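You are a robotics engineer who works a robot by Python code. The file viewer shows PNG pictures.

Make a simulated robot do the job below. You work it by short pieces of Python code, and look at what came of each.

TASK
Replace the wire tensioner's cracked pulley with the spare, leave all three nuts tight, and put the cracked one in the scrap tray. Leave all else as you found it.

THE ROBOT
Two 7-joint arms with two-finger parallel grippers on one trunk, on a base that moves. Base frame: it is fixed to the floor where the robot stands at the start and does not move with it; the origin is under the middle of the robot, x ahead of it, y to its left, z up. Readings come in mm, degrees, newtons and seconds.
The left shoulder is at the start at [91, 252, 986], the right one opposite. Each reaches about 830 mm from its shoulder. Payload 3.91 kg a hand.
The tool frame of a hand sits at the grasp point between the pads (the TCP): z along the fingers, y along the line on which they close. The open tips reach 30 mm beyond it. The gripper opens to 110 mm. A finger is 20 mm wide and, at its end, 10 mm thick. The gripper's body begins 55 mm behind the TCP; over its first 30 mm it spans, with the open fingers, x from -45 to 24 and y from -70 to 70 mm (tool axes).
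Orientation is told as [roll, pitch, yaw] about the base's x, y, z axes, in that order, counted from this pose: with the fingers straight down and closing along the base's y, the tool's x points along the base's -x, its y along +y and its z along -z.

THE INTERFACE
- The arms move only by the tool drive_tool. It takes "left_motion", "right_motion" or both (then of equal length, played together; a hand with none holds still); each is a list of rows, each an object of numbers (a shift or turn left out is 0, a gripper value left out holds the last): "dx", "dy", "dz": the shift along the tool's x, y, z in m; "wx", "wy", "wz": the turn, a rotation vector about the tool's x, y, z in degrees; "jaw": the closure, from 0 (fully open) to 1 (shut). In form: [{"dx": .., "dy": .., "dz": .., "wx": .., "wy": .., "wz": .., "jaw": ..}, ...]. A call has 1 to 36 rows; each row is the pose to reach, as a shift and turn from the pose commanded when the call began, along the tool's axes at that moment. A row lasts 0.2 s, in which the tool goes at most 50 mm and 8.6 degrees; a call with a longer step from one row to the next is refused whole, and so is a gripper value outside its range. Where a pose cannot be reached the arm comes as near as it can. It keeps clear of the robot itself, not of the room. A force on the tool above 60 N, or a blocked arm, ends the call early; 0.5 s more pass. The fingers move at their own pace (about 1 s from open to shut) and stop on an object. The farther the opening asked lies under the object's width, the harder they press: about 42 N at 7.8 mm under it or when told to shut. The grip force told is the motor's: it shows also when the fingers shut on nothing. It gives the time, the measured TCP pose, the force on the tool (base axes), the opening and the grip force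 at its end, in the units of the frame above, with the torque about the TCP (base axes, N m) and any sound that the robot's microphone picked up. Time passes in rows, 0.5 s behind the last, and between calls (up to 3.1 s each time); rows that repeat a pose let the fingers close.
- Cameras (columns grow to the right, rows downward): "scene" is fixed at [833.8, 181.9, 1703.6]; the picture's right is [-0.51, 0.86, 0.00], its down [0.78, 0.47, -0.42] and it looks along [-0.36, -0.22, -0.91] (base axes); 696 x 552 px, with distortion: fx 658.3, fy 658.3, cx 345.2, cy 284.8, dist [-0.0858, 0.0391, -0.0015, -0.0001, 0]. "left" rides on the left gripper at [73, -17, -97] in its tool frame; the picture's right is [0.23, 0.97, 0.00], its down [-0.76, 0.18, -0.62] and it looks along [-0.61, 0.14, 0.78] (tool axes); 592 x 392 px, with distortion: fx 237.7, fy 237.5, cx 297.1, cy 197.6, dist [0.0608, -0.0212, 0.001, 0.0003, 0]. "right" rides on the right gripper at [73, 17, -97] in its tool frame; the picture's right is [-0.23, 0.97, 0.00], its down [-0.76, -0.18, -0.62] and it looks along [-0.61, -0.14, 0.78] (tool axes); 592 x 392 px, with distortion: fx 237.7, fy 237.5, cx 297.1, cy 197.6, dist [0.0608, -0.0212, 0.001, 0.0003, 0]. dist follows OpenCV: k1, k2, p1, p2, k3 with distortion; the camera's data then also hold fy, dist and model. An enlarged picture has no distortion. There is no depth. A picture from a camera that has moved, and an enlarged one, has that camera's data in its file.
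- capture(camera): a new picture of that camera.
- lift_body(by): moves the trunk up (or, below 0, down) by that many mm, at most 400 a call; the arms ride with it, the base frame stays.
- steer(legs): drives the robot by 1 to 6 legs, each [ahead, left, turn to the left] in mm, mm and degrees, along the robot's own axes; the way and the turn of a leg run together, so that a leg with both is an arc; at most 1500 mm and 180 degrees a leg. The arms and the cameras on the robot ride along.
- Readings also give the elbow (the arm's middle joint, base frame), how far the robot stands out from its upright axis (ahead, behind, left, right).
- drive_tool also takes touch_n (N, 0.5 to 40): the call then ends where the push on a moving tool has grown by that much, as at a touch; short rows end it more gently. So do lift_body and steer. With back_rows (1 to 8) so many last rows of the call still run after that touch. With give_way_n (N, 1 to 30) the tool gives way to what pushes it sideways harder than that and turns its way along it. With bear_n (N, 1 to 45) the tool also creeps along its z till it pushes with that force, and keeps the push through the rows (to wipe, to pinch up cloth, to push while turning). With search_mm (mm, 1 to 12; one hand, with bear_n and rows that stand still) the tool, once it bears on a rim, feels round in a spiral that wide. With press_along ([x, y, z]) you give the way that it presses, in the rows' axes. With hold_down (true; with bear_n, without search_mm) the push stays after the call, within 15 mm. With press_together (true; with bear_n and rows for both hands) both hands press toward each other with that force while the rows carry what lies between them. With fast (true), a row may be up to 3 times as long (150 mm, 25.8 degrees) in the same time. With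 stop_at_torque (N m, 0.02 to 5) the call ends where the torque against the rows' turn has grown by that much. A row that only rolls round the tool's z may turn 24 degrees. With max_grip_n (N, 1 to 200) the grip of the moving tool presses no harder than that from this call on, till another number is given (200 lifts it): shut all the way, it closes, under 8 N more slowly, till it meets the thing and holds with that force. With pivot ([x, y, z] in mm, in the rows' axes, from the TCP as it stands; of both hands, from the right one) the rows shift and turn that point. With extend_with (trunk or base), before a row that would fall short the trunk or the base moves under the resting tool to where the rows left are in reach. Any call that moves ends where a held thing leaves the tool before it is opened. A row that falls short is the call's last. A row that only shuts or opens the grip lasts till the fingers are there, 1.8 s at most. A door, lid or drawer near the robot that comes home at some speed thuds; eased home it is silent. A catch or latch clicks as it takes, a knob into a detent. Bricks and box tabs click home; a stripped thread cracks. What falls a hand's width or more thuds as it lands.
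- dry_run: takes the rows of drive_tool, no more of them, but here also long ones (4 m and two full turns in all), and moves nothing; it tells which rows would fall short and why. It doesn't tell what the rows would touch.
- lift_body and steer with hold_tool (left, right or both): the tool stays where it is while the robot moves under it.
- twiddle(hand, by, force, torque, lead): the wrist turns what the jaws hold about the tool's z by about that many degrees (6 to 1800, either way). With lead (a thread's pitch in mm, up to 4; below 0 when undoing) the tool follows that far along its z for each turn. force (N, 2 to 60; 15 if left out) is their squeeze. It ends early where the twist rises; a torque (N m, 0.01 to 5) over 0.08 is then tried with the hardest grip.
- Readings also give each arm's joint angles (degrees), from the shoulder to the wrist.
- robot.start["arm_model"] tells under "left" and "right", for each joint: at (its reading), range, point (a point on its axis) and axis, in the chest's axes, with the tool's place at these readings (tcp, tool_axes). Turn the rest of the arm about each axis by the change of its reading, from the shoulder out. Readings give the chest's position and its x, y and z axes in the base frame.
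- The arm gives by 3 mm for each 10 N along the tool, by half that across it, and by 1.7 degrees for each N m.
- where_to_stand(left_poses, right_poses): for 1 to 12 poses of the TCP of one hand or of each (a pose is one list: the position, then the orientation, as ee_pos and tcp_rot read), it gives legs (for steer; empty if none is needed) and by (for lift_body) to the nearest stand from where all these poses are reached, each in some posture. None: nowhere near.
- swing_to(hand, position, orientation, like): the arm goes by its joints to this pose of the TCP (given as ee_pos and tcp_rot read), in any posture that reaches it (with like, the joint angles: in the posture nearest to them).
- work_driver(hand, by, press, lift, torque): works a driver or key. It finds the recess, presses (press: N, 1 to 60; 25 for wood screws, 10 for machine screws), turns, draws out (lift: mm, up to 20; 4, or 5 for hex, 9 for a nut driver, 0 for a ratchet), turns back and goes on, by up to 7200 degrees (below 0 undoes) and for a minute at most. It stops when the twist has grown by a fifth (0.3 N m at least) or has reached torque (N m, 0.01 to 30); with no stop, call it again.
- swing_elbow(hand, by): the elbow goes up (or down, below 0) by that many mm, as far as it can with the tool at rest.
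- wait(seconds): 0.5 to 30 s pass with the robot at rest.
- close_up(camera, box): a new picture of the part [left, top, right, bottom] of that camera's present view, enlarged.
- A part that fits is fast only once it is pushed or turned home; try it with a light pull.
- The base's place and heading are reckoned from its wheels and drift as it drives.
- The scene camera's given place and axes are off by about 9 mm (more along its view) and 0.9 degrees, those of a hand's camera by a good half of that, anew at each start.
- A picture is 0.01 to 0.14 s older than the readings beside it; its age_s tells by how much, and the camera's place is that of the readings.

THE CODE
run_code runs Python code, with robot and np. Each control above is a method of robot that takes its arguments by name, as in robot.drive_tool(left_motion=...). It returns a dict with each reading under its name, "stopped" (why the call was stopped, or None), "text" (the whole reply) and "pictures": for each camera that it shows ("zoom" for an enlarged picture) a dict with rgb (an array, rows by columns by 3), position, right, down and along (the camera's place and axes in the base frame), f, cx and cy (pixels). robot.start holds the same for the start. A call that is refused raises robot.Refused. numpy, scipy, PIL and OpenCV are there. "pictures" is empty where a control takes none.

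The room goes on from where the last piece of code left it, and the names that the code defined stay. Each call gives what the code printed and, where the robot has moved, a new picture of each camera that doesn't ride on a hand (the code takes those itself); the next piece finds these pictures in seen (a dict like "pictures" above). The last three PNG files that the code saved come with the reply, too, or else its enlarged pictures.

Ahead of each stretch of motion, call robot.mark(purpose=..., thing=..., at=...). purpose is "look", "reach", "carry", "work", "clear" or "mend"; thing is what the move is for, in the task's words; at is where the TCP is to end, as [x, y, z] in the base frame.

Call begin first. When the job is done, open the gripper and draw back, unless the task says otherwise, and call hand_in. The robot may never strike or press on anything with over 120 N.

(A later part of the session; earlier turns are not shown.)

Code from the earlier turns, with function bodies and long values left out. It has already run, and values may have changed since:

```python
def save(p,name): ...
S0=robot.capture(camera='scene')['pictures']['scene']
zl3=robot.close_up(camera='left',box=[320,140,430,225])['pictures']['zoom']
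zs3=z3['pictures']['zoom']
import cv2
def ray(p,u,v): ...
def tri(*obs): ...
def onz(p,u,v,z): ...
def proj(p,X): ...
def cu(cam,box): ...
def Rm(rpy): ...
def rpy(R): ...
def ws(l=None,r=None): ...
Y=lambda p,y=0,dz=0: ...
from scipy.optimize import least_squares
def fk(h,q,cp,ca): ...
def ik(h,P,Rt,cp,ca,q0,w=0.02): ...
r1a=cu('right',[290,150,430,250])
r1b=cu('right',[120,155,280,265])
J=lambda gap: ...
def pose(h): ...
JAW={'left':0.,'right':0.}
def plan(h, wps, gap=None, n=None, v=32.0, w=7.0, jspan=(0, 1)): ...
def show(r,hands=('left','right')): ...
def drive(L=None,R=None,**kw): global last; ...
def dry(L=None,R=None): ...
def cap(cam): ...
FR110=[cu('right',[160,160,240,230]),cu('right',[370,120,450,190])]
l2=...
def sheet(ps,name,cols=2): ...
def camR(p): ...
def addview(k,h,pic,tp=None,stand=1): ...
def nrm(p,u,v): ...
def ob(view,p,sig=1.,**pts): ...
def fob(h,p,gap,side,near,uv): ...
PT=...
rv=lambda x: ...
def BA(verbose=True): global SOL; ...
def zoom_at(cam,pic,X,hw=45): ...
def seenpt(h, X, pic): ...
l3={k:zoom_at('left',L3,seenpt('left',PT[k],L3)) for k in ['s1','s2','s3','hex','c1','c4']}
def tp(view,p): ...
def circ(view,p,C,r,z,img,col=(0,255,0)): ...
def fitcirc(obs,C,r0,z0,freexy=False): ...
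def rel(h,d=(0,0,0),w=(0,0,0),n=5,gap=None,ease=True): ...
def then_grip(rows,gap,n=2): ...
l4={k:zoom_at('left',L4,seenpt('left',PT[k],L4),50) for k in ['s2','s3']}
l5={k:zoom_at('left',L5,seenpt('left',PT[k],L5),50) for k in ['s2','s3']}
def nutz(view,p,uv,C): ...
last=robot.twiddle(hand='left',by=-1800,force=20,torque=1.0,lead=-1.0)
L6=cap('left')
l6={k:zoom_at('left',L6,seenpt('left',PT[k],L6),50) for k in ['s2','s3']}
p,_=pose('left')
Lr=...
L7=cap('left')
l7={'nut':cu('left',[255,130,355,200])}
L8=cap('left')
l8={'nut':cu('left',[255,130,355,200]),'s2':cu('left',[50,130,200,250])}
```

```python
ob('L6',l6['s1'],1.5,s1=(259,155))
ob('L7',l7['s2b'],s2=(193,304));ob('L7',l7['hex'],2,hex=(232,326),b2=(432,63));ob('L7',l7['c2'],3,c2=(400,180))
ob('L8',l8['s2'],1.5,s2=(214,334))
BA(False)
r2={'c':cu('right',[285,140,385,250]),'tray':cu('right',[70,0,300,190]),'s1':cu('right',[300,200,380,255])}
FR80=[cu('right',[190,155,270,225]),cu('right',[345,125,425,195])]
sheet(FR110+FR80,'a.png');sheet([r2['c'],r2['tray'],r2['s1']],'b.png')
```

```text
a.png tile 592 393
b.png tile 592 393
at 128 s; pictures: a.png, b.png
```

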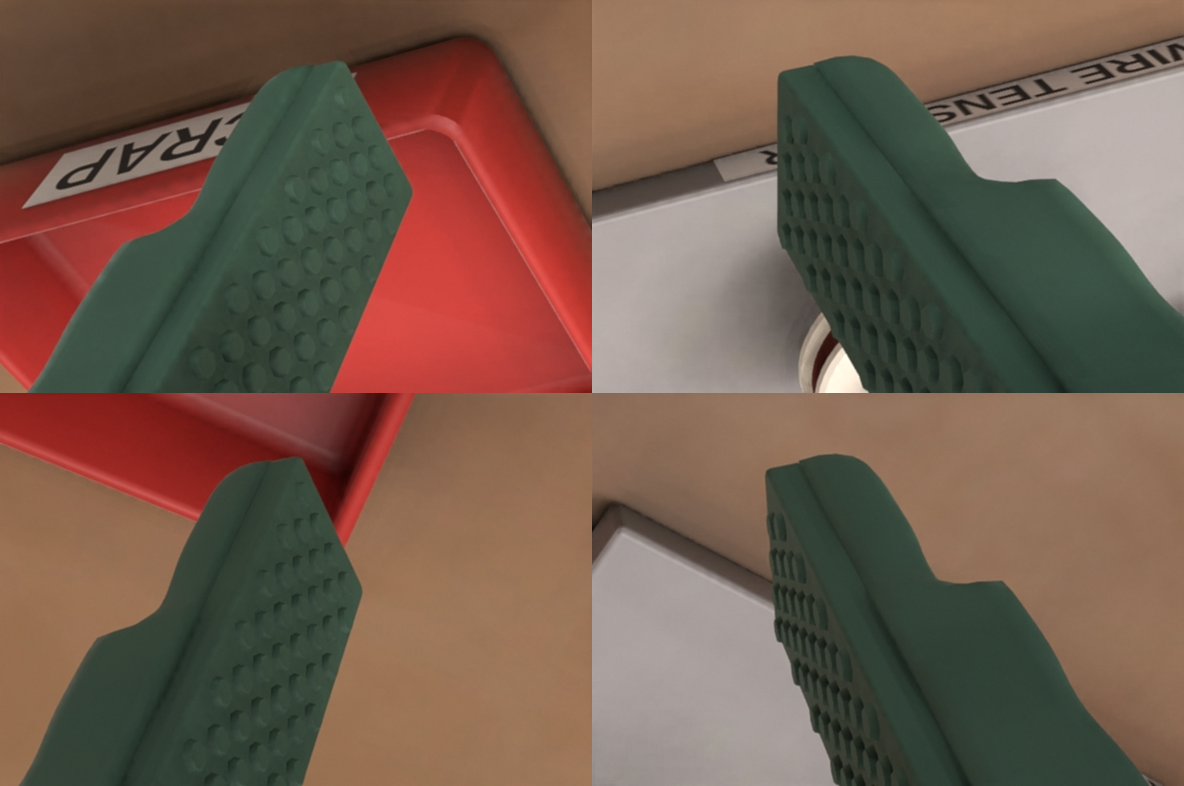

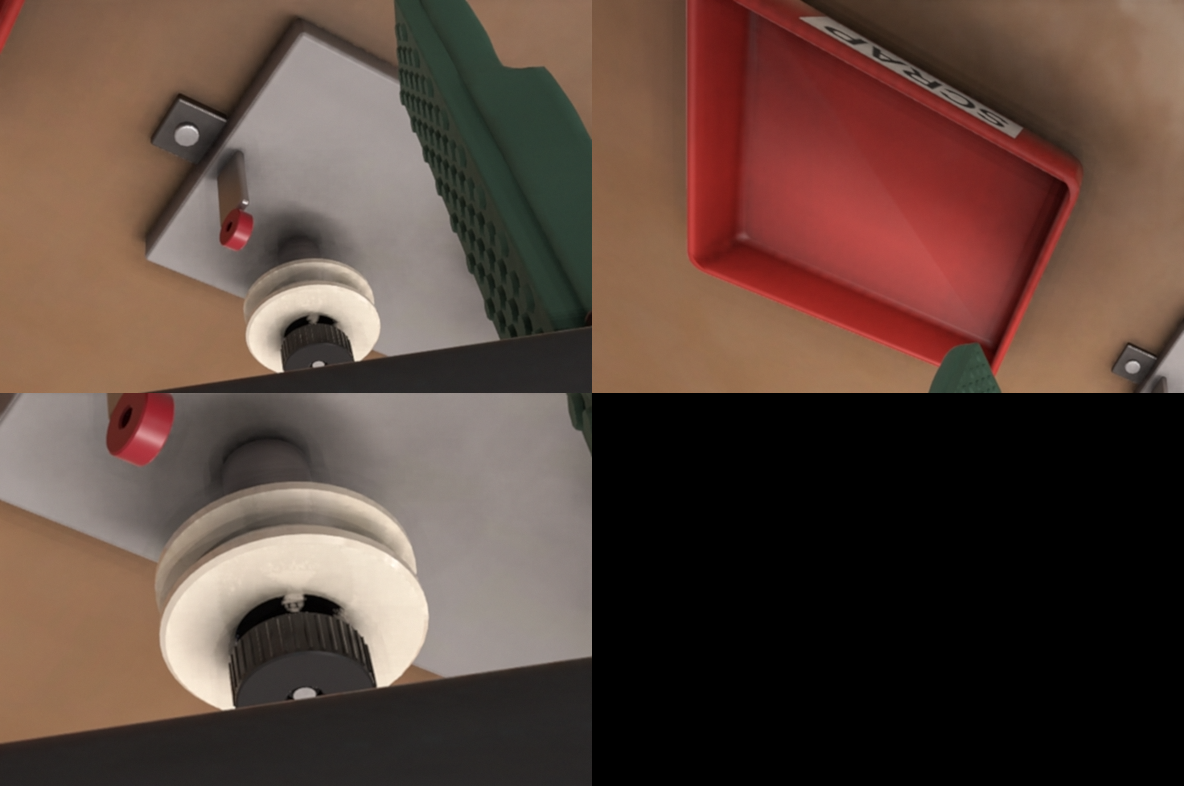

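```python
fob('right',FR110[0],110,-1,1,(345,61));fob('right',FR110[0],110,-1,-1,(413,193));fob('right',FR110[1],110,1,1,(186,73));fob('right',FR110[1],110,1,-1,(186,238))
fob('right',FR80[0],80,-1,1,(302,64));fob('right',FR80[0],80,-1,-1,(362,200));fob('right',FR80[1],80,1,1,(174,79))
ob('R2',r2['c'],2.5,c1=(302,31),c4=(146,259));ob('R2',r2['c'],1.5,b1=(186,135));ob('R2',r2['s1'],1.5,s1=(304,301));ob('R1',r1a,1.5,b1=(82,210))
ob('R2',r2['tray'],6,t1=(481,183),t2=(101,265));ob('R1',r1b,6,t1=(388,95),t3=(510,310),t4=(52,187));ob('S',S0,4,t1=(203,293),t4=(111,246),t2=(59,318),t3=(155,374))
PT.update(b1=[730,-77,859],t1=[640,-165,885],t2=[770,-310,885],t3=[765,-150,885],t4=[650,-320,885])
BA()
print('pul top',fitcirc([('L7',l7['s2'],[(90,160),(200,76),(468,270),(380,364)]),('L8',l8['s2'],[(80,180),(220,102),(463,300)])],PT['s2'],25,911))
print('pul low',fitcirc([('L7',l7['s2'],[(260,30),(505,210),(400,70)]),('L8',l8['s2'],[(250,53),(497,220),(400,98)])],PT['s2'],25,899))
print('spare top',fitcirc([('L2',l2['sp'],[(255,290),(330,372),(560,21),(400,88)]),('L0',zl3,[(220,262),(280,313),(300,200)]),('S',zs3,[(256,468),(345,371),(463,495)])],PT['sp'],25,875))
print('spare low',fitcirc([('L2',l2['sp'],[(178,270),(460,6),(300,80)]),('L0',zl3,[(210,245),(290,173)])],PT['sp'],25,863))
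```

```text
left [ 0.87 -4.66  3.13  0.49  0.03 -0.47] +- [0.47 0.45 0.84 0.16 0.16 0.09]
right [ 2.79  1.17 -2.91  0.28 -0.37 -0.17] +- [0.51 0.41 0.91 0.18 0.13 0.1 ]
S [15.39 11.72 17.48 -0.68 -0.16 -0.38] +- [7.21 5.11 2.96 0.48 0.38 0.21]
base [ 0.72  2.21 -0.14] +- [0.94 1.76 0.13]
fing [-0.3   0.83  0.08] +- [0.09 0.19 0.68]
p_b1 [733.39 -77.98 856.46] +- [1.29 0.66 2.11]
p_b2 [709.26 285.33 857.65] +- [0.77 0.73 1.39]
p_c1 [673.27 -69.29 862.1 ] +- [0.6  0.66 1.25]
p_c2 [651.98 269.54 862.5 ] +- [0.65 0.82 1.5 ]
p_c3 [769.43 276.84 862.51] +- [1.15 0.86 2.39]
p_c4 [791.42 -61.01 862.71] +- [1.63 0.93 2.23]
p_hex [713.76 228.42 915.81] +- [0.64 0.5  1.12]
p_s1 [754.1   -9.59 925.03] +- [0.48 0.37 0.98]
p_s2 [698.64  72.21 924.7 ] +- [0.53 0.37 1.09]
p_s3 [743.24 160.3  924.49] +- [0.67 0.31 1.08]
p_sp [677.11 419.95 874.37] +- [0.91 1.43 1.85]
p_t1 [ 647.18 -165.43  886.28] +- [1.86 1.48 4.37]
p_t2 [ 780.4  -308.76  889.61] +- [4.08 3.29 5.72]
p_t3 [ 771.95 -155.79  886.73] +- [5.01 4.09 6.12]
p_t4 [ 656.61 -317.13  888.85] +- [3.22 5.84 6.2 ]
cost 33.97428702953839
  big ('left', 40) [-0.4 -2.8]
pul top (array([ 24.96, 909.25]), np.float64(0.44))
pul low (array([ 25.48, 896.16]), np.float64(0.46))
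spare top (array([ 24.12, 874.79]), np.float64(0.51))
spare low (array([ 24.79, 860.14]), np.float64(0.63))
at 128 s; pictures: none, as the robot has not moved
```

```python
NUTPOSE=SOL['tool']('L8');print('nut set at',NUTPOSE[0])
robot.mark(purpose='clear',thing="nut of the cracked pulley",at=[682,155,899.5])
drive([dict(jaw=J(36))])
L9=cap('left');l9=cu('left',[255,130,355,200])
robot.mark(purpose='reach',thing="spare pulley and cracked pulley",at=[677,420,925])
p,_=pose('left')
Lr=plan('left',[([p[0],p[1],930],[0,0,0]),([680,178,972],[0,0,-3]),([675,300,978],[0,0,-12]),([677,400,955],[0,0,-20]),([677,420,925],[0,0,-20])],gap=68,n=16,jspan=(0.3,0.9))
Rr=plan('right',[([690,30,1005],[0,0,18]),([698.6,72.2,972],[0,0,10])],gap=68,n=12)
Rr=[dict(jaw=JAW['right'])]*4+Rr
dry(Lr,Rr)
drive(Lr,Rr)
L10=cap('left');addview('L10','left',L10);R3=cap('right');addview('R3','right',R3)
l10=zoom_at('left',L10,seenpt('left',PT['sp'],L10),55)
r3={k:zoom_at('right',R3,seenpt('right',PT[k],R3),55) for k in ['s1','s2','s3']}
sheet([L10,l10,l9],'a.png');sheet([R3,r3['s1'],r3['s2'],r3['s3']],'b.png')
```

```text
nut set at [682.28875377 155.61156071 900.55434574]
t 128.9 stopped None
left {'ee_pos': [681.2, 154.4, 899.5], 'tcp_rot': [0.1, -0.2, 0.0], 'contact_force': [-0.2, -0.5, -0.4], 'moment': [0.01, -0.03, -0.01], 'finger_gap': 36.3, 'grip_force': 0.0, 'joint angles': [137.6, 27.7, -85.1, 110.0, 102.8, -96.0, 83.6]}
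   ["left joints allow a turn about the tool's z of: [250.0, -90.0]"]
every row is in reach
t 132.7 stopped None
left {'ee_pos': [678.4, 421.0, 923.8], 'tcp_rot': [-0.2, 0.1, -20.2], 'contact_force': [-0.4, -0.2, 0.0], 'moment': [0.01, 0.0, 0.02], 'finger_gap': 67.6, 'grip_force': 0.0, 'joint angles': [138.5, 68.2, -81.8, 115.0, 103.0, -105.7, 29.1]}
right {'ee_pos': [700.3, 70.9, 971.3], 'tcp_rot': [0.0, 0.0, 9.9], 'contact_force': [0.1, -0.7, -0.4], 'moment': [0.01, 0.03, 0.04], 'finger_gap': 67.9, 'grip_force': 0.2, 'joint angles': [146.7, 12.9, -85.5, 91.5, -69.7, 98.2, -109.3]}
   ["left joints allow a turn about the tool's z of: [200.0, -140.0]", "right joints allow a turn about the tool's z of: [290.0, -60.0]"]
a.png tile 592 393
b.png tile 592 393
at 133 s; pictures: scene, a.png, b.png
```

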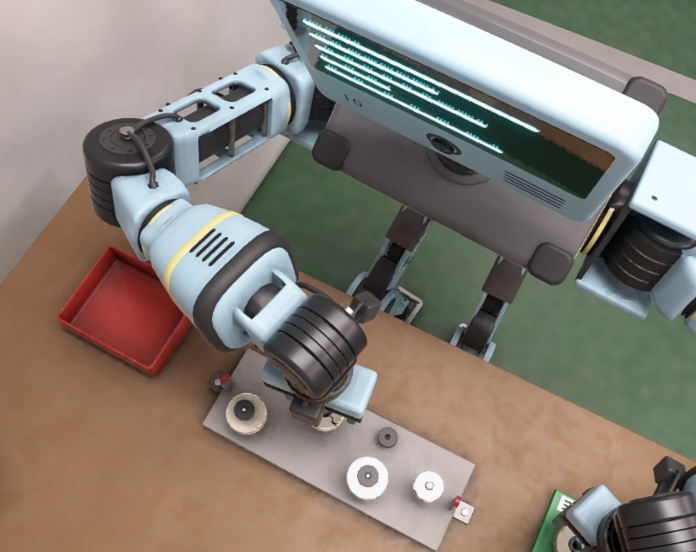

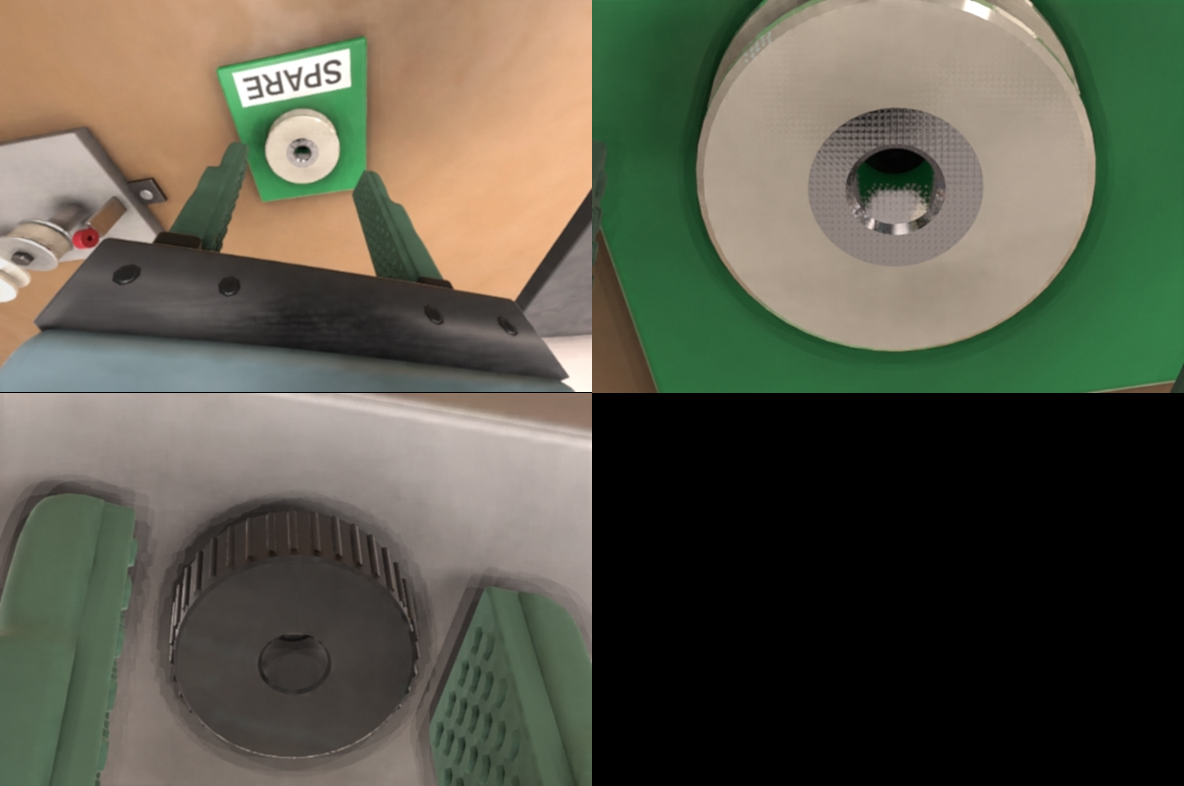

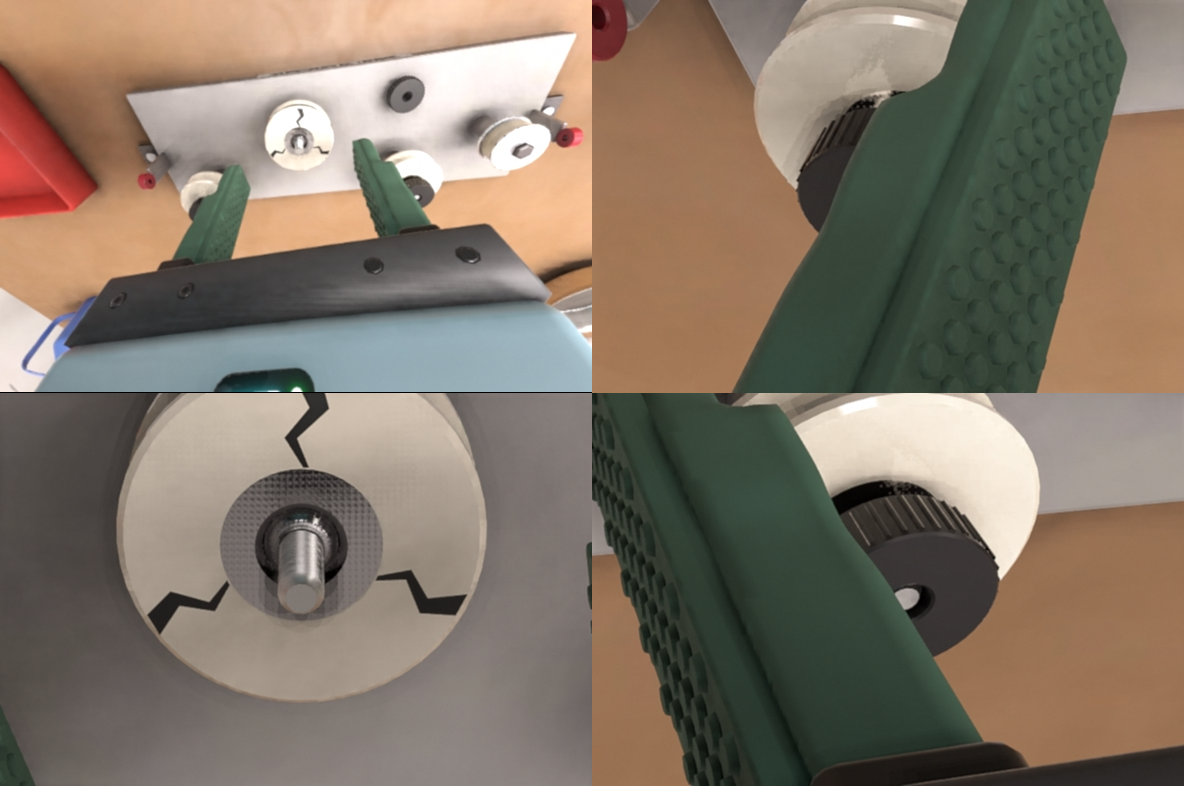

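```python
ob('L10',l10,sp=(303.5,187));ob('R3',r3['s2'],s2=(301,205));ob('R3',r3['s3'],2,s3=(313,206))
BA(False)
def intool(v,X):
    t,R=SOL['tool'](v);return (R.T@(np.array(X)-t)).round(2)
print(PT['sp'],intool('L10',PT['sp']),rpy(SOL['tool']('L10')[1]))
print(PT['s2'],intool('R3',PT['s2']),rpy(SOL['tool']('R3')[1]))
print('spare top',fitcirc([('L10',l10,[(105,170),(503,170),(303,351),(170,55)])],PT['sp'],25,875))
print('pul top',fitcirc([('R3',r3['s2'],[(117,135),(486,135),(301,309)])],PT['s2'],25,910))
print('ring',fitcirc([('R3',r3['s2'],[(220,152),(382,152),(301,75),(301,228)])],PT['s2'],11,910))
print('ring sp',fitcirc([('L10',l10,[(216,187),(391,187),(303,107),(303,266)])],PT['sp'],11,875))
print('bore sp',fitcirc([('L10',l10,[(254,188),(354,188),(303,143),(303,235)])],PT['sp'],6,875))
```

```text
[676.73678773 420.7131736  873.53293386] [ 1.75 -1.22 50.39] [ -0.21677866   0.13208269 -20.22939623]
[698.78712796  72.09602692 924.50181316] [ 1.61  1.19 47.67] [ 2.13718271e-03 -7.61529551e-03  9.89031390e+00]
spare top (array([ 24.06, 874.89]), np.float64(0.56))
pul top (array([ 25.07, 908.98]), np.float64(0.04))
ring (array([ 11.08, 909.82]), np.float64(0.17))
ring sp (array([ 10.88, 874.18]), np.float64(0.05))
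bore sp (array([  6.26, 874.26]), np.float64(0.11))
at 133 s; pictures: none, as the robot has not moved
```

```python
def edgepts(img,c,r0,r1,angs,thr=None):
    g=cv2.GaussianBlur(img.astype(np.float32),(0,0),1.0);out=[]
    from scipy.ndimage import map_coordinates
    for a_ in np.radians(angs):
        rr=np.arange(r0,r1,0.25);u=c[0]+rr*np.cos(a_);v=c[1]+rr*np.sin(a_)
        if u.min()<1 or v.min()<1 or u.max()>img.shape[1]-2 or v.max()>img.shape[0]-2: continue
        prof=np.array([map_coordinates(g[...,k],[v,u],order=1) for k in range(3)])
        gr=np.linalg.norm(np.gradient(prof,axis=1),axis=0);i=gr.argmax();out.append((u[i],v[i]))
    return out
def fitfree(view,p,pts,r,X0):
    q=tp(view,p)
    f=lambda x:[np.linalg.norm(onz(q,u,w,x[2])[:2]-x[:2])-r for u,w in pts]
    s=least_squares(f,X0,loss='soft_l1',f_scale=0.1);return s.x.round(2),np.abs(s.fun).max().round(2)
e=edgepts(l10['rgb'],(303,170),170,215,np.arange(0,181,6));print('spare rim',fitfree('L10',l10,e,25,[677,420,873]))
e=edgepts(l10['rgb'],(303,187),70,100,np.arange(0,360,8));print('spare ring',fitfree('L10',l10,e,11,[677,420,873]))
e=edgepts(r3['s2']['rgb'],(301,135),160,200,np.arange(0,181,6));print('old rim',fitfree('R3',r3['s2'],e,25,[698,72,909]))
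e=edgepts(r3['s2']['rgb'],(301,152),68,92,np.r_[np.arange(-80,15,8),np.arange(170,260,8),40,50,130,140]);print('old ring',fitfree('R3',r3['s2'],e,11,[698,72,909]))
e=edgepts(l3['s2']['rgb'],(288,118),195,240,np.r_[np.arange(-20,50,6),np.arange(175,200,6),np.arange(60,130,6)]);print('old rim L3',fitfree('L3',l3['s2'],e,25,[698,72,909]))
```

```text
spare rim (array([677.34, 420.6 , 872.  ]), np.float64(0.11))
spare ring (array([677.64, 420.59, 872.48]), np.float64(0.11))
old rim (array([697.85,  72.08, 910.15]), np.float64(1.42))
old ring (array([698.19,  72.04, 911.14]), np.float64(0.16))
old rim L3 (array([698.6 ,  72.18, 909.07]), np.float64(1.03))
at 133 s; pictures: none, as the robot has not moved
```

```python
SP=np.array([677.4,420.6,872.3])
a1=intool('L10',SP);a2=intool('R3',[698.5,72.1,909.8]);print(a1,a2)
robot.mark(purpose='reach',thing="spare pulley and cracked pulley",at=[677.4,420.6,890.5])
Lr=then_grip(rel('left',(a1[0],a1[1],a1[2]-18.3),n=7,gap=62),44,3)
Rr=then_grip(rel('right',(a2[0],a2[1],a2[2]-14),n=7,gap=62),44,3)
drive(Lr,Rr)
L11=cap('left');addview('L11','left',L11);R4=cap('right');addview('R4','right',R4)
l11=cu('left',[240,115,370,215]);r4=cu('right',[235,115,365,215])
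sheet([L11,l11,R4,r4],'a.png')
```

```text
[ 1.08 -1.09 51.62] [ 1.89  1.24 62.37]
t 135.4 stopped None
left {'ee_pos': [677.0, 419.1, 891.6], 'tcp_rot': [-0.2, 0.1, -20.2], 'contact_force': [-0.3, 0.0, 0.4], 'moment': [-0.02, 0.01, 0.01], 'finger_gap': 47.9, 'grip_force': 20.7, 'joint angles': [134.5, 69.5, -83.0, 117.3, 99.7, -101.7, 29.1]}
right {'ee_pos': [696.6, 72.2, 923.2], 'tcp_rot': [-0.3, -0.1, 9.9], 'contact_force': [0.5, -2.1, 0.6], 'moment': [-0.04, -0.02, -0.04], 'finger_gap': 48.4, 'grip_force': 20.9, 'joint angles': [142.5, 13.6, -87.9, 96.1, -73.9, 94.3, -106.8]}
   ["left joints allow a turn about the tool's z of: [200.0, -140.0]", "right joints allow a turn about the tool's z of: [290.0, -60.0]"]
a.png tile 592 393
at 135 s; pictures: scene, a.png
```

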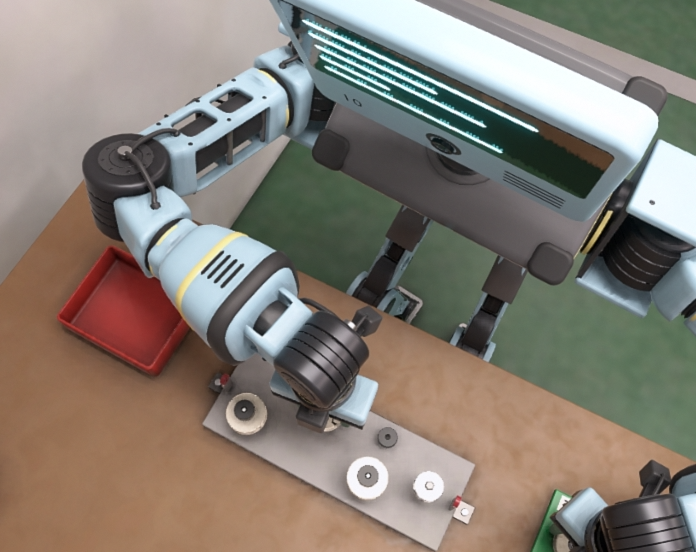

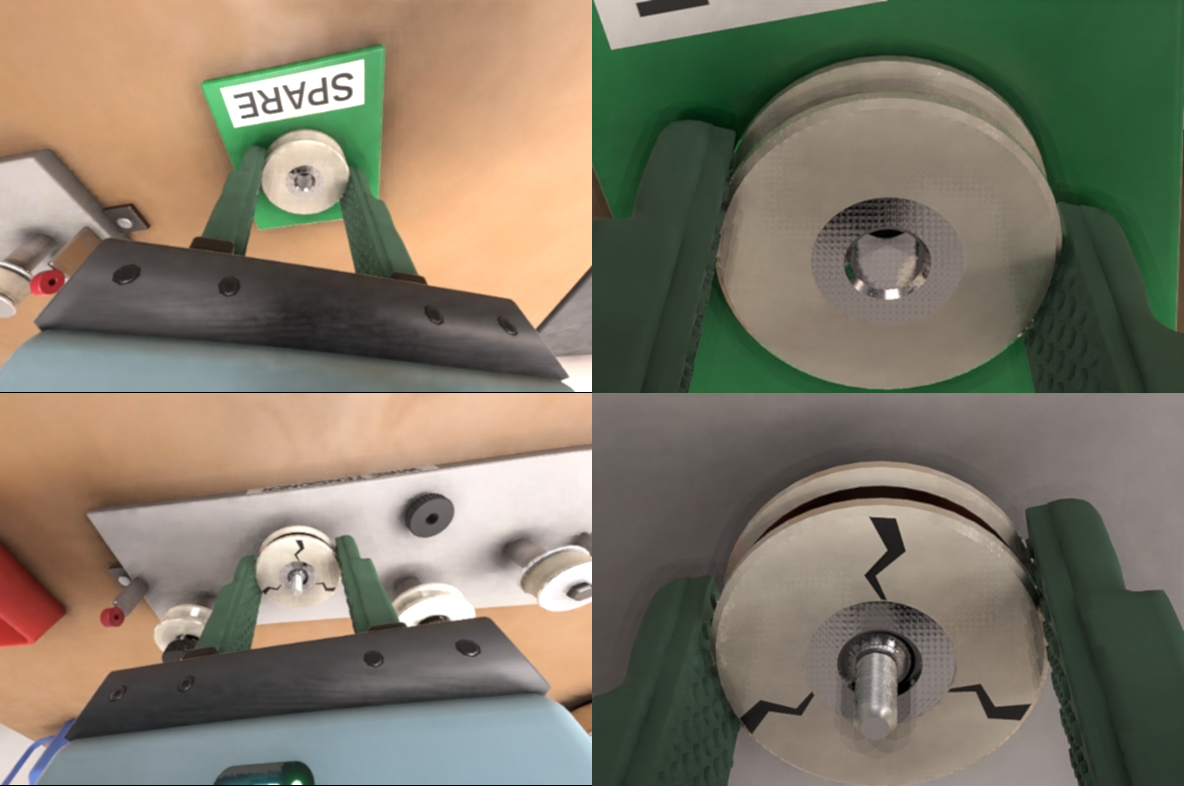

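```python
robot.mark(purpose='carry',thing="spare pulley onto the stud, cracked pulley off it",at=[698.7,72.1,968])
pl,_=pose('left');pr,Rr_=pose('right');yr=last['right_tcp_rot']
Lr=plan('left',[([pl[0],pl[1],915],[0,0,-20]),([679,395,968],[0,0,-22]),([688,250,985],[0,0,-33]),([697,100,980],[0,0,-44]),([698.7,72.1,968],[0,0,-45])],n=25)
Rr=plan('right',[([pr[0],pr[1],pr[2]+22],[-0.15,-0.05,9.9]),([pr[0],pr[1],pr[2]+44],[-0.15,-0.05,9.9]),([697,45,982],[0,0,9]),([700,-100,985],[0,0,4]),([708,-238,965],[0,0,0])],n=22)
Rr=Rr+[Rr[-1]]*3
t0,R0_=pose('right');print([np.round(R0_@np.array([r_['dx'],r_['dy'],r_['dz']])*1000,1).tolist() for r_ in Rr[:9]])
t1,R1_=pose('left');print([round(float(np.linalg.norm((t1+R1_@np.array([a_['dx'],a_['dy'],a_['dz']])*1000)-(t0+R0_@np.array([b_['dx'],b_['dy'],b_['dz']])*1000)))) for a_,b_ in zip(Lr,Rr)])
dry(Lr,Rr)
```

```text
[[-0.0, 0.0, 8.5], [-0.0, -0.0, 19.3], [-0.0, 0.0, 33.0], [0.0, -0.4, 45.8], [0.2, -13.8, 55.4], [0.5, -32.1, 59.1], [0.8, -49.8, 59.8], [1.1, -68.9, 60.5], [1.4, -89.2, 61.0]]
[349, 349, 348, 345, 350, 358, 365, 370, 371, 371, 370, 367, 365, 364, 363, 361, 358, 355, 352, 348, 344, 339, 328, 318, 310]
every row is in reach
at 135 s; pictures: scene
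```

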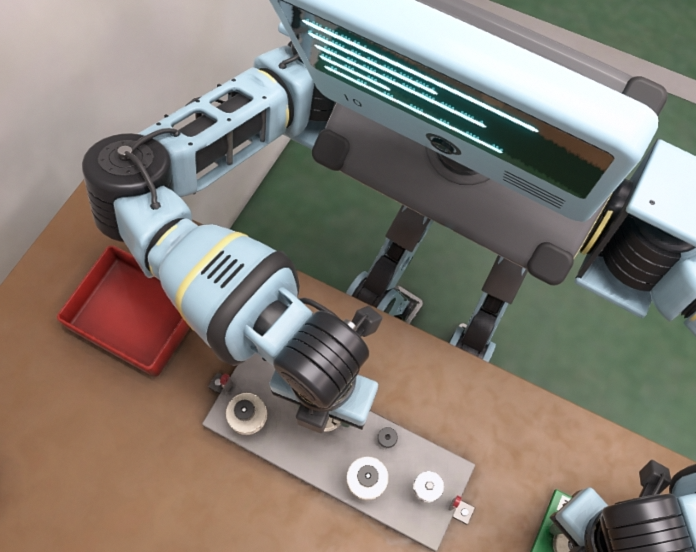

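```python
Rr2=[dict(dz=-d/1000) for d in (2.5,7,13,22,33)]+Rr[3:22]+[Rr[-1]]
drive(Lr,Rr2)
L12=cap('left');addview('L12','left',L12);R5=cap('right');addview('R5','right',R5)
l12=cu('left',[240,115,370,215]);l12b=cu('left',[255,80,355,160]);l12s3=zoom_at('left',L12,seenpt('left',PT['s3'],L12),45)
sheet([L12,l12,R5,l12s3],'a.png');save(l12b,'b.png')
```

```text
t 140.9 stopped None
left {'ee_pos': [700.3, 73.9, 966.6], 'tcp_rot': [0.0, 0.2, -44.9], 'contact_force': [-0.1, 0.0, -0.8], 'moment': [0.02, 0.03, 0.02], 'finger_gap': 47.9, 'grip_force': 20.8, 'joint angles': [142.5, 12.0, -81.2, 91.5, 106.7, -101.5, 37.8]}
right {'ee_pos': [708.1, -237.0, 964.6], 'tcp_rot': [0.3, 0.2, 0.4], 'contact_force': [0.7, -0.4, -0.9], 'moment': [-0.02, -0.02, -0.01], 'finger_gap': 48.4, 'grip_force': 20.3, 'joint angles': [144.1, 58.4, -83.9, 106.4, -74.2, 107.2, -129.7]}
   ["left joints allow a turn about the tool's z of: [210.0, -140.0]", "right joints allow a turn about the tool's z of: [300.0, -40.0]"]
a.png tile 592 393
at 141 s; pictures: scene, a.png, b.png
```

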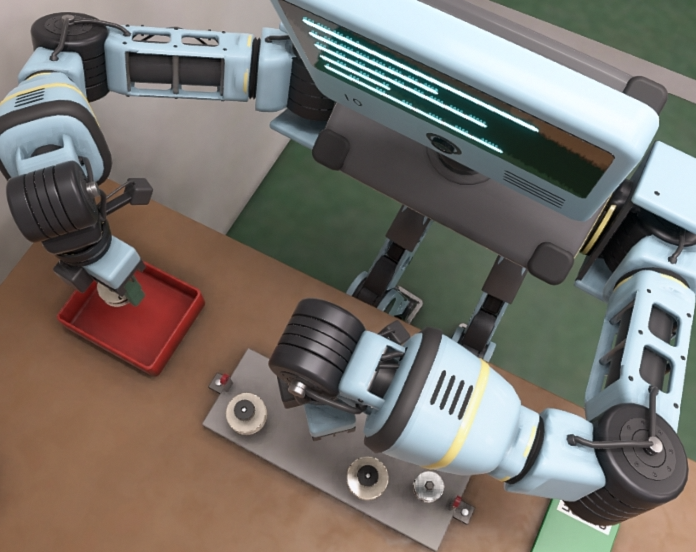

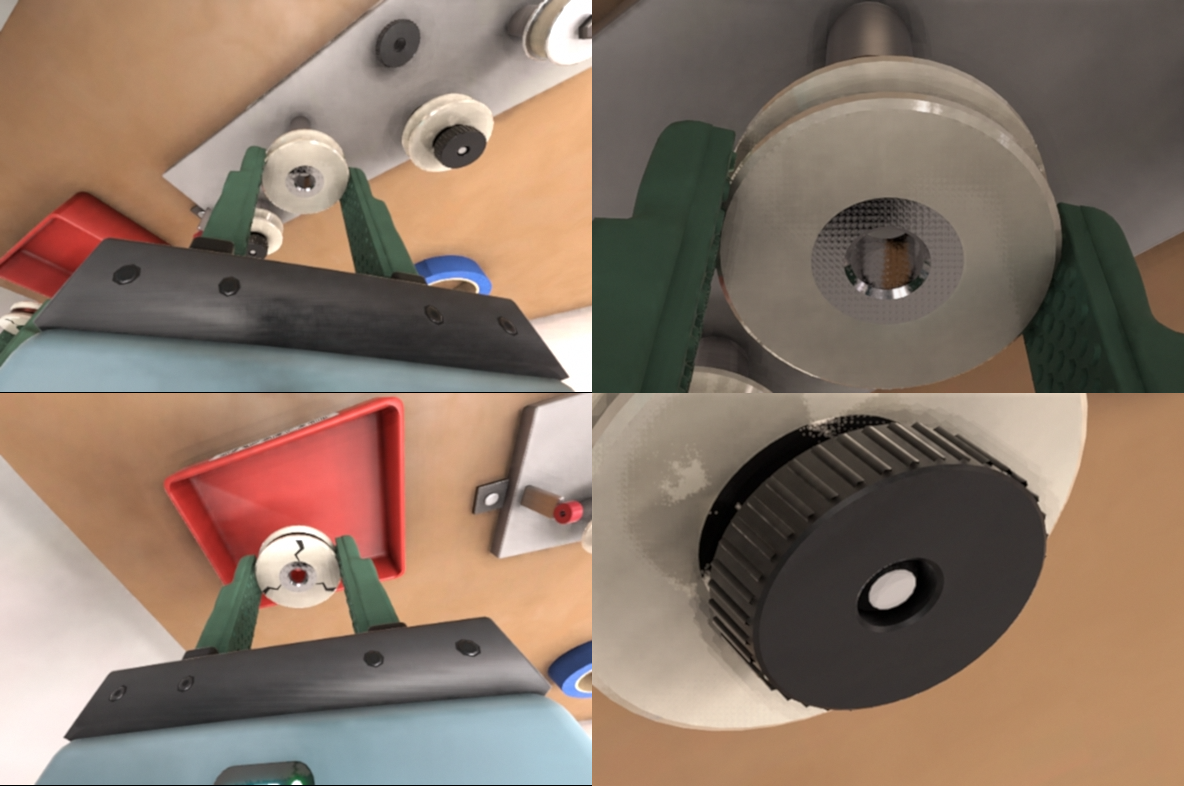

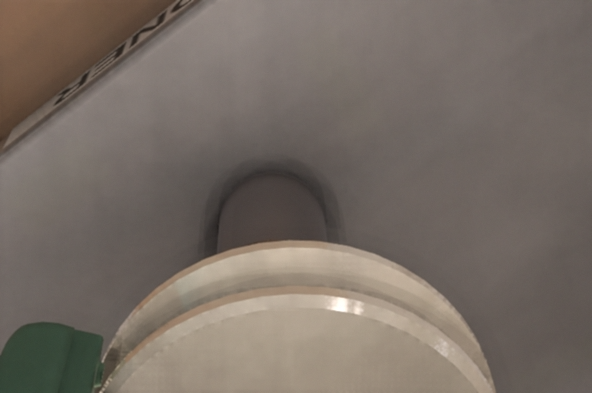

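```python
l12s1=zoom_at('left',L12,seenpt('left',PT['s1'],L12),40);l12c1=zoom_at('left',L12,seenpt('left',PT['c1'],L12),40);l12n=cu('left',[355,15,445,75])
sheet([l12s1,l12c1,l12n],'a.png')
ob('L12',l12s3,s3=(300,197))
BA(False)
t,R=SOL['tool']('L12')
e=edgepts(l12['rgb'],(296,260),55,86,np.arange(0,360,8));X,err=fitfree('L12',l12,e,11,t-[0,0,18]);print('ring',X,err,intool('L12',X))
e=edgepts(l12['rgb'],(296,240),135,185,np.arange(40,141,5));X2,err=fitfree('L12',l12,e,25,t-[0,0,18]);print('rim',X2,err,intool('L12',X2))
print('stud',PT['s2'],intool('L12',PT['s2']),t,rpy(R))
print('L4 stud',intool('L4',PT['s2']))
```

```text
a.png tile 592 393
ring [699.22  73.95 948.64] 1.8 [ 0.4  -0.05 18.01]
rim [ 610.78  123.37 1060.71] 0.0 [ 98.21 -27.61 -93.79]
stud [698.84314363  72.12052556 924.48215082] [-0.68 -1.58 42.17] [699.58709956  73.68717727 966.65034814] [ -0.07029743   0.13970263 -44.89802484]
L4 stud [-1.720e+00  2.000e-02  2.251e+01]
at 141 s; pictures: a.png
```

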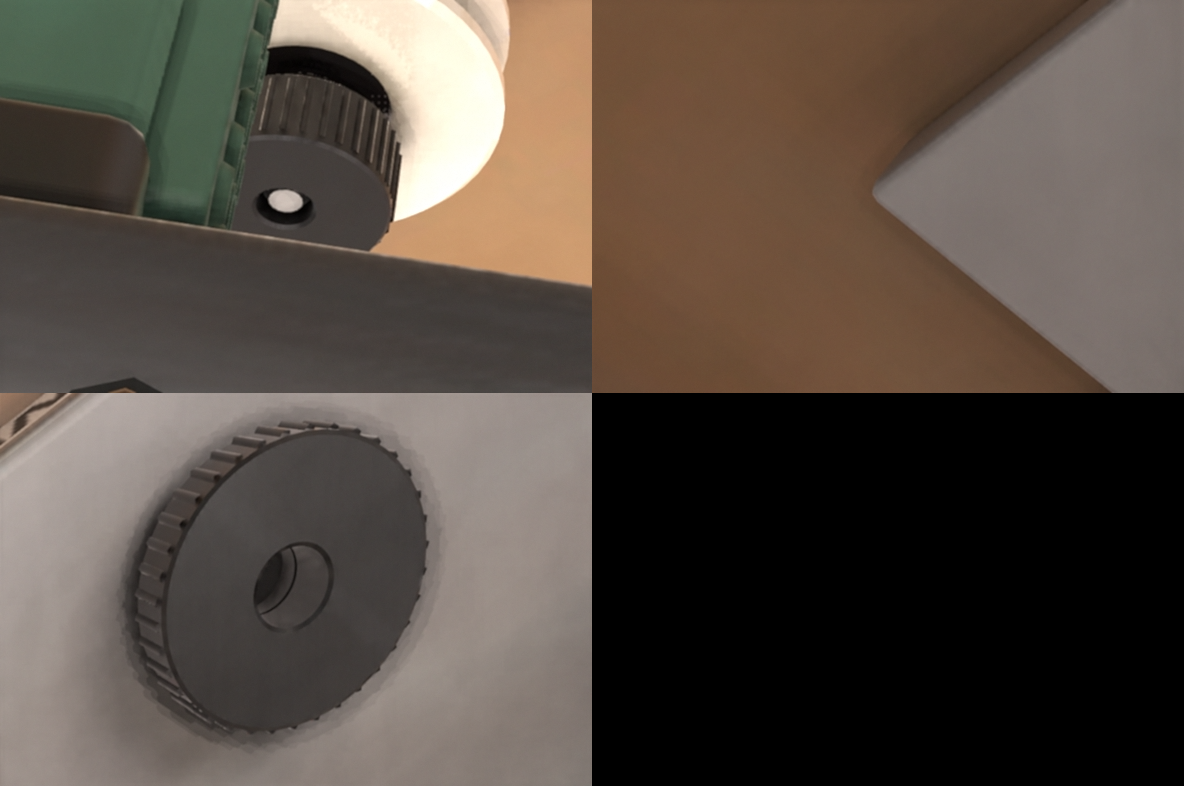

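```python
ob('L12',l12s1,s1=(286,201));ob('L12',l12c1,2,c1=(280,192))
BA(False)
t,R=SOL['tool']('L12')
e=edgepts(l12['rgb'],(296,260),55,86,np.arange(0,360,8));X,err=fitfree('L12',l12,e,11,t-[0,0,18])
off=intool('L12',PT['s2'])-intool('L12',X);print(off,PT['s2'],rpy(R))
robot.mark(purpose='carry',thing="spare pulley",at=[698.8,72.1,928])
rows=[dict(dx=off[0]/1000*min(1,d/8),dy=off[1]/1000*min(1,d/8),dz=d/1000) for d in (4,9,14,19,23,26,29,32,35,37.5,40,42,44)]
drive(rows,touch_n=8)
L13=cap('left');addview('L13','left',L13)
l13=cu('left',[240,115,370,215]);l13s3=zoom_at('left',L13,seenpt('left',PT['s3'],L13),60)
sheet([L13,l13,l13s3],'a.png')
```

```text
[-0.95 -1.81 23.97] [698.76192112  72.13693018 924.59266334] [ -0.07252727   0.12986508 -44.87342161]
t 144.2 stopped stopped in row 13 (left hand): the force on the tool changed by as much as was asked; the commanded pose now lies on the row's line, as far along as the tool got
left {'ee_pos': [700.0, 71.8, 928.9], 'tcp_rot': [0.0, 0.1, -44.7], 'contact_force': [-0.2, 0.6, 0.6], 'moment': [0.0, 0.01, -0.06], 'finger_gap': 47.9, 'grip_force': 21.1, 'joint angles': [140.0, 12.6, -84.1, 94.4, 104.3, -97.8, 38.9]}
   ["left joints allow a turn about the tool's z of: [210.0, -150.0]", "stopped in row 13 (left hand): the force on the tool changed by as much as was asked; the commanded pose now lies on the row's line, as far along as the tool got"]
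a.png tile 592 393
at 144 s; pictures: scene, a.png
```

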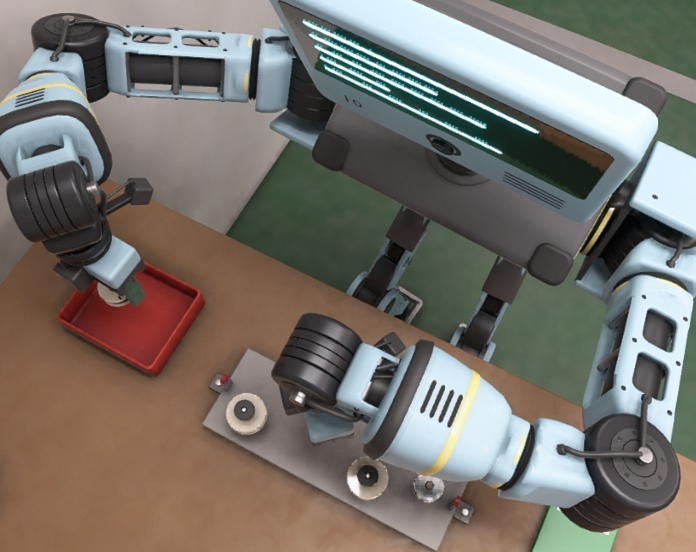

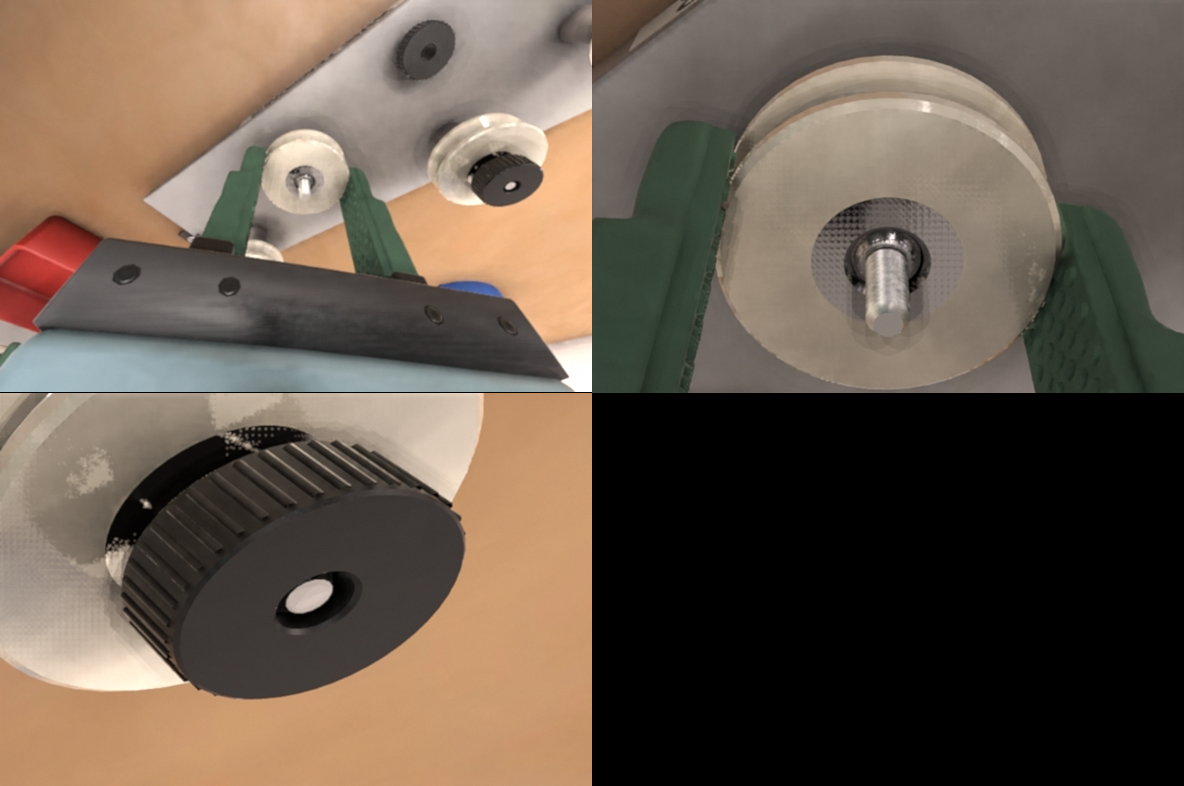

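```python
ob('L13',l13,1.5,s2=(295,325));ob('L13',l13s3,s3=(309.5,203));ob('L12',l12n,1.5,nut=(294,194))
ob('L8',l8['nut'],1.5,nut=(294,270));PT['nut']=[682,155,879]
BA(False);print(PT['nut'],intool('L8',PT['nut']),PT['s2'],intool('L13',PT['s2']))
t,R=SOL['tool']('L13');e=edgepts(l13['rgb'],(296,260),55,86,np.r_[np.arange(-60,55,8),np.arange(125,300,8)]);print('spare top',fitfree('L13',l13,e,11,t-[0,0,18]))
robot.mark(purpose='clear',thing="spare pulley",at=[699,72,928.5])
drive([dict(jaw=J(61))])
robot.mark(purpose='reach',thing="nut of the pulley",at=[682.3,155.6,922])
p,_=pose('left')
Lr=plan('left',[([p[0],p[1],952],[0,0,-45]),([696,85,972],[0,0,-38]),([685,142,960],[0,0,-10]),([PT['nut'][0],PT['nut'][1],922],[0,0,0])],gap=38,n=13,jspan=(0.3,0.8))
drive(Lr)
L14=cap('left');addview('L14','left',L14)
l14=zoom_at('left',L14,seenpt('left',PT['nut'],L14),45);l14s2=zoom_at('left',L14,seenpt('left',PT['s2']-[0,0,12],L14),75)
sheet([L14,l14,l14s2],'a.png')
```

```text
[681.4106367  155.43709407 879.33326038] [ 1.01 -0.17 21.24] [698.80558443  72.19345969 924.73702944] [ 0.86 -0.49  3.22]
spare top (array([702.77,  69.72, 902.91]), np.float64(1.81))
t 144.8 stopped None
left {'ee_pos': [700.0, 71.8, 928.9], 'tcp_rot': [0.0, 0.1, -44.7], 'contact_force': [0.8, 0.1, -0.1], 'moment': [0.01, 0.04, 0.03], 'finger_gap': 61.2, 'grip_force': 0.0, 'joint angles': [140.0, 12.6, -84.1, 94.4, 104.3, -97.7, 38.9]}
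   ["left joints allow a turn about the tool's z of: [210.0, -150.0]"]
t 147.9 stopped None
left {'ee_pos': [681.2, 154.7, 920.4], 'tcp_rot': [0.1, -0.2, -0.4], 'contact_force': [0.2, 0.0, -1.2], 'moment': [-0.01, 0.02, 0.0], 'finger_gap': 38.3, 'grip_force': 0.1, 'joint angles': [142.3, 27.7, -87.2, 109.0, 106.7, -94.8, 82.3]}
   ["left joints allow a turn about the tool's z of: [250.0, -100.0]"]
a.png tile 592 393
at 148 s; pictures: scene, a.png
```

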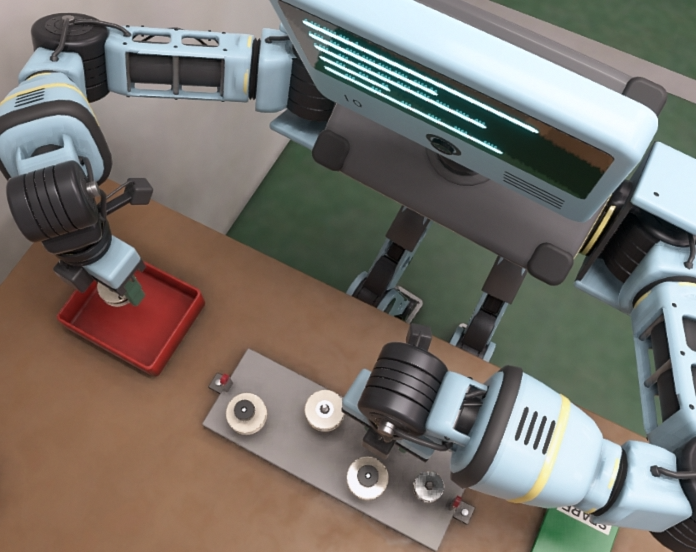

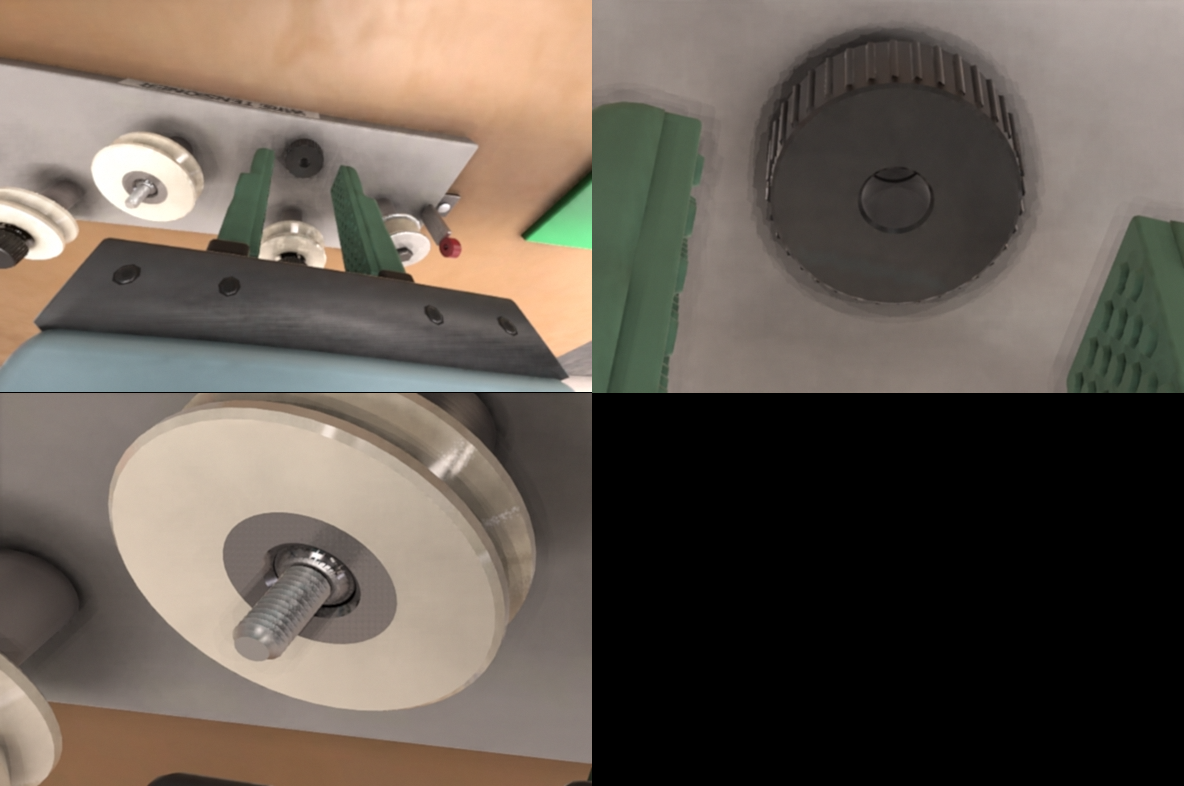

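```python
ob('L14',l14,nut=(304,200));ob('L14',l14s2,s2=(253,254))
BA(False);a1=intool('L14',PT['nut']);print(PT['nut'],a1,SOL['d']['left'].round(2),rpy(SOL['tool']('L14')[1]))
t,R=SOL['tool']('L14');e=edgepts(l14s2['rgb'],(310,185),55,100,np.r_[np.arange(-170,95,8)]);print('spare top',fitfree('L14',l14s2,e,11,[698.8,72,910]))
robot.mark(purpose='reach',thing="nut of the pulley",at=[681.4,155.4,900])
drive(then_grip(rel('left',(a1[0],a1[1],a1[2]-21),n=4,gap=34),19.5,3))
L15=cap('left');addview('L15','left',L15)
l15=cu('left',[255,130,355,200]);sheet([L15,l15],'a.png')
```

```text
[681.26149618 155.32097089 879.82330881] [ 0.35  0.24 40.51] [ 1.04 -4.89  3.14  0.41  0.1  -0.53] [ 0.05943991 -0.18513818 -0.43973189]
spare top (array([699.4 ,  72.14, 910.18]), np.float64(0.08))
t 149.9 stopped None
left {'ee_pos': [680.7, 155.2, 901.6], 'tcp_rot': [0.1, -0.2, -0.4], 'contact_force': [1.0, -0.5, 0.0], 'moment': [0.03, 0.03, 0.02], 'finger_gap': 23.8, 'grip_force': 20.6, 'joint angles': [140.4, 28.0, -88.3, 110.3, 104.5, -93.4, 82.8]}
   ["left joints allow a turn about the tool's z of: [250.0, -90.0]"]
a.png tile 592 393
at 150 s; pictures: scene, a.png
```

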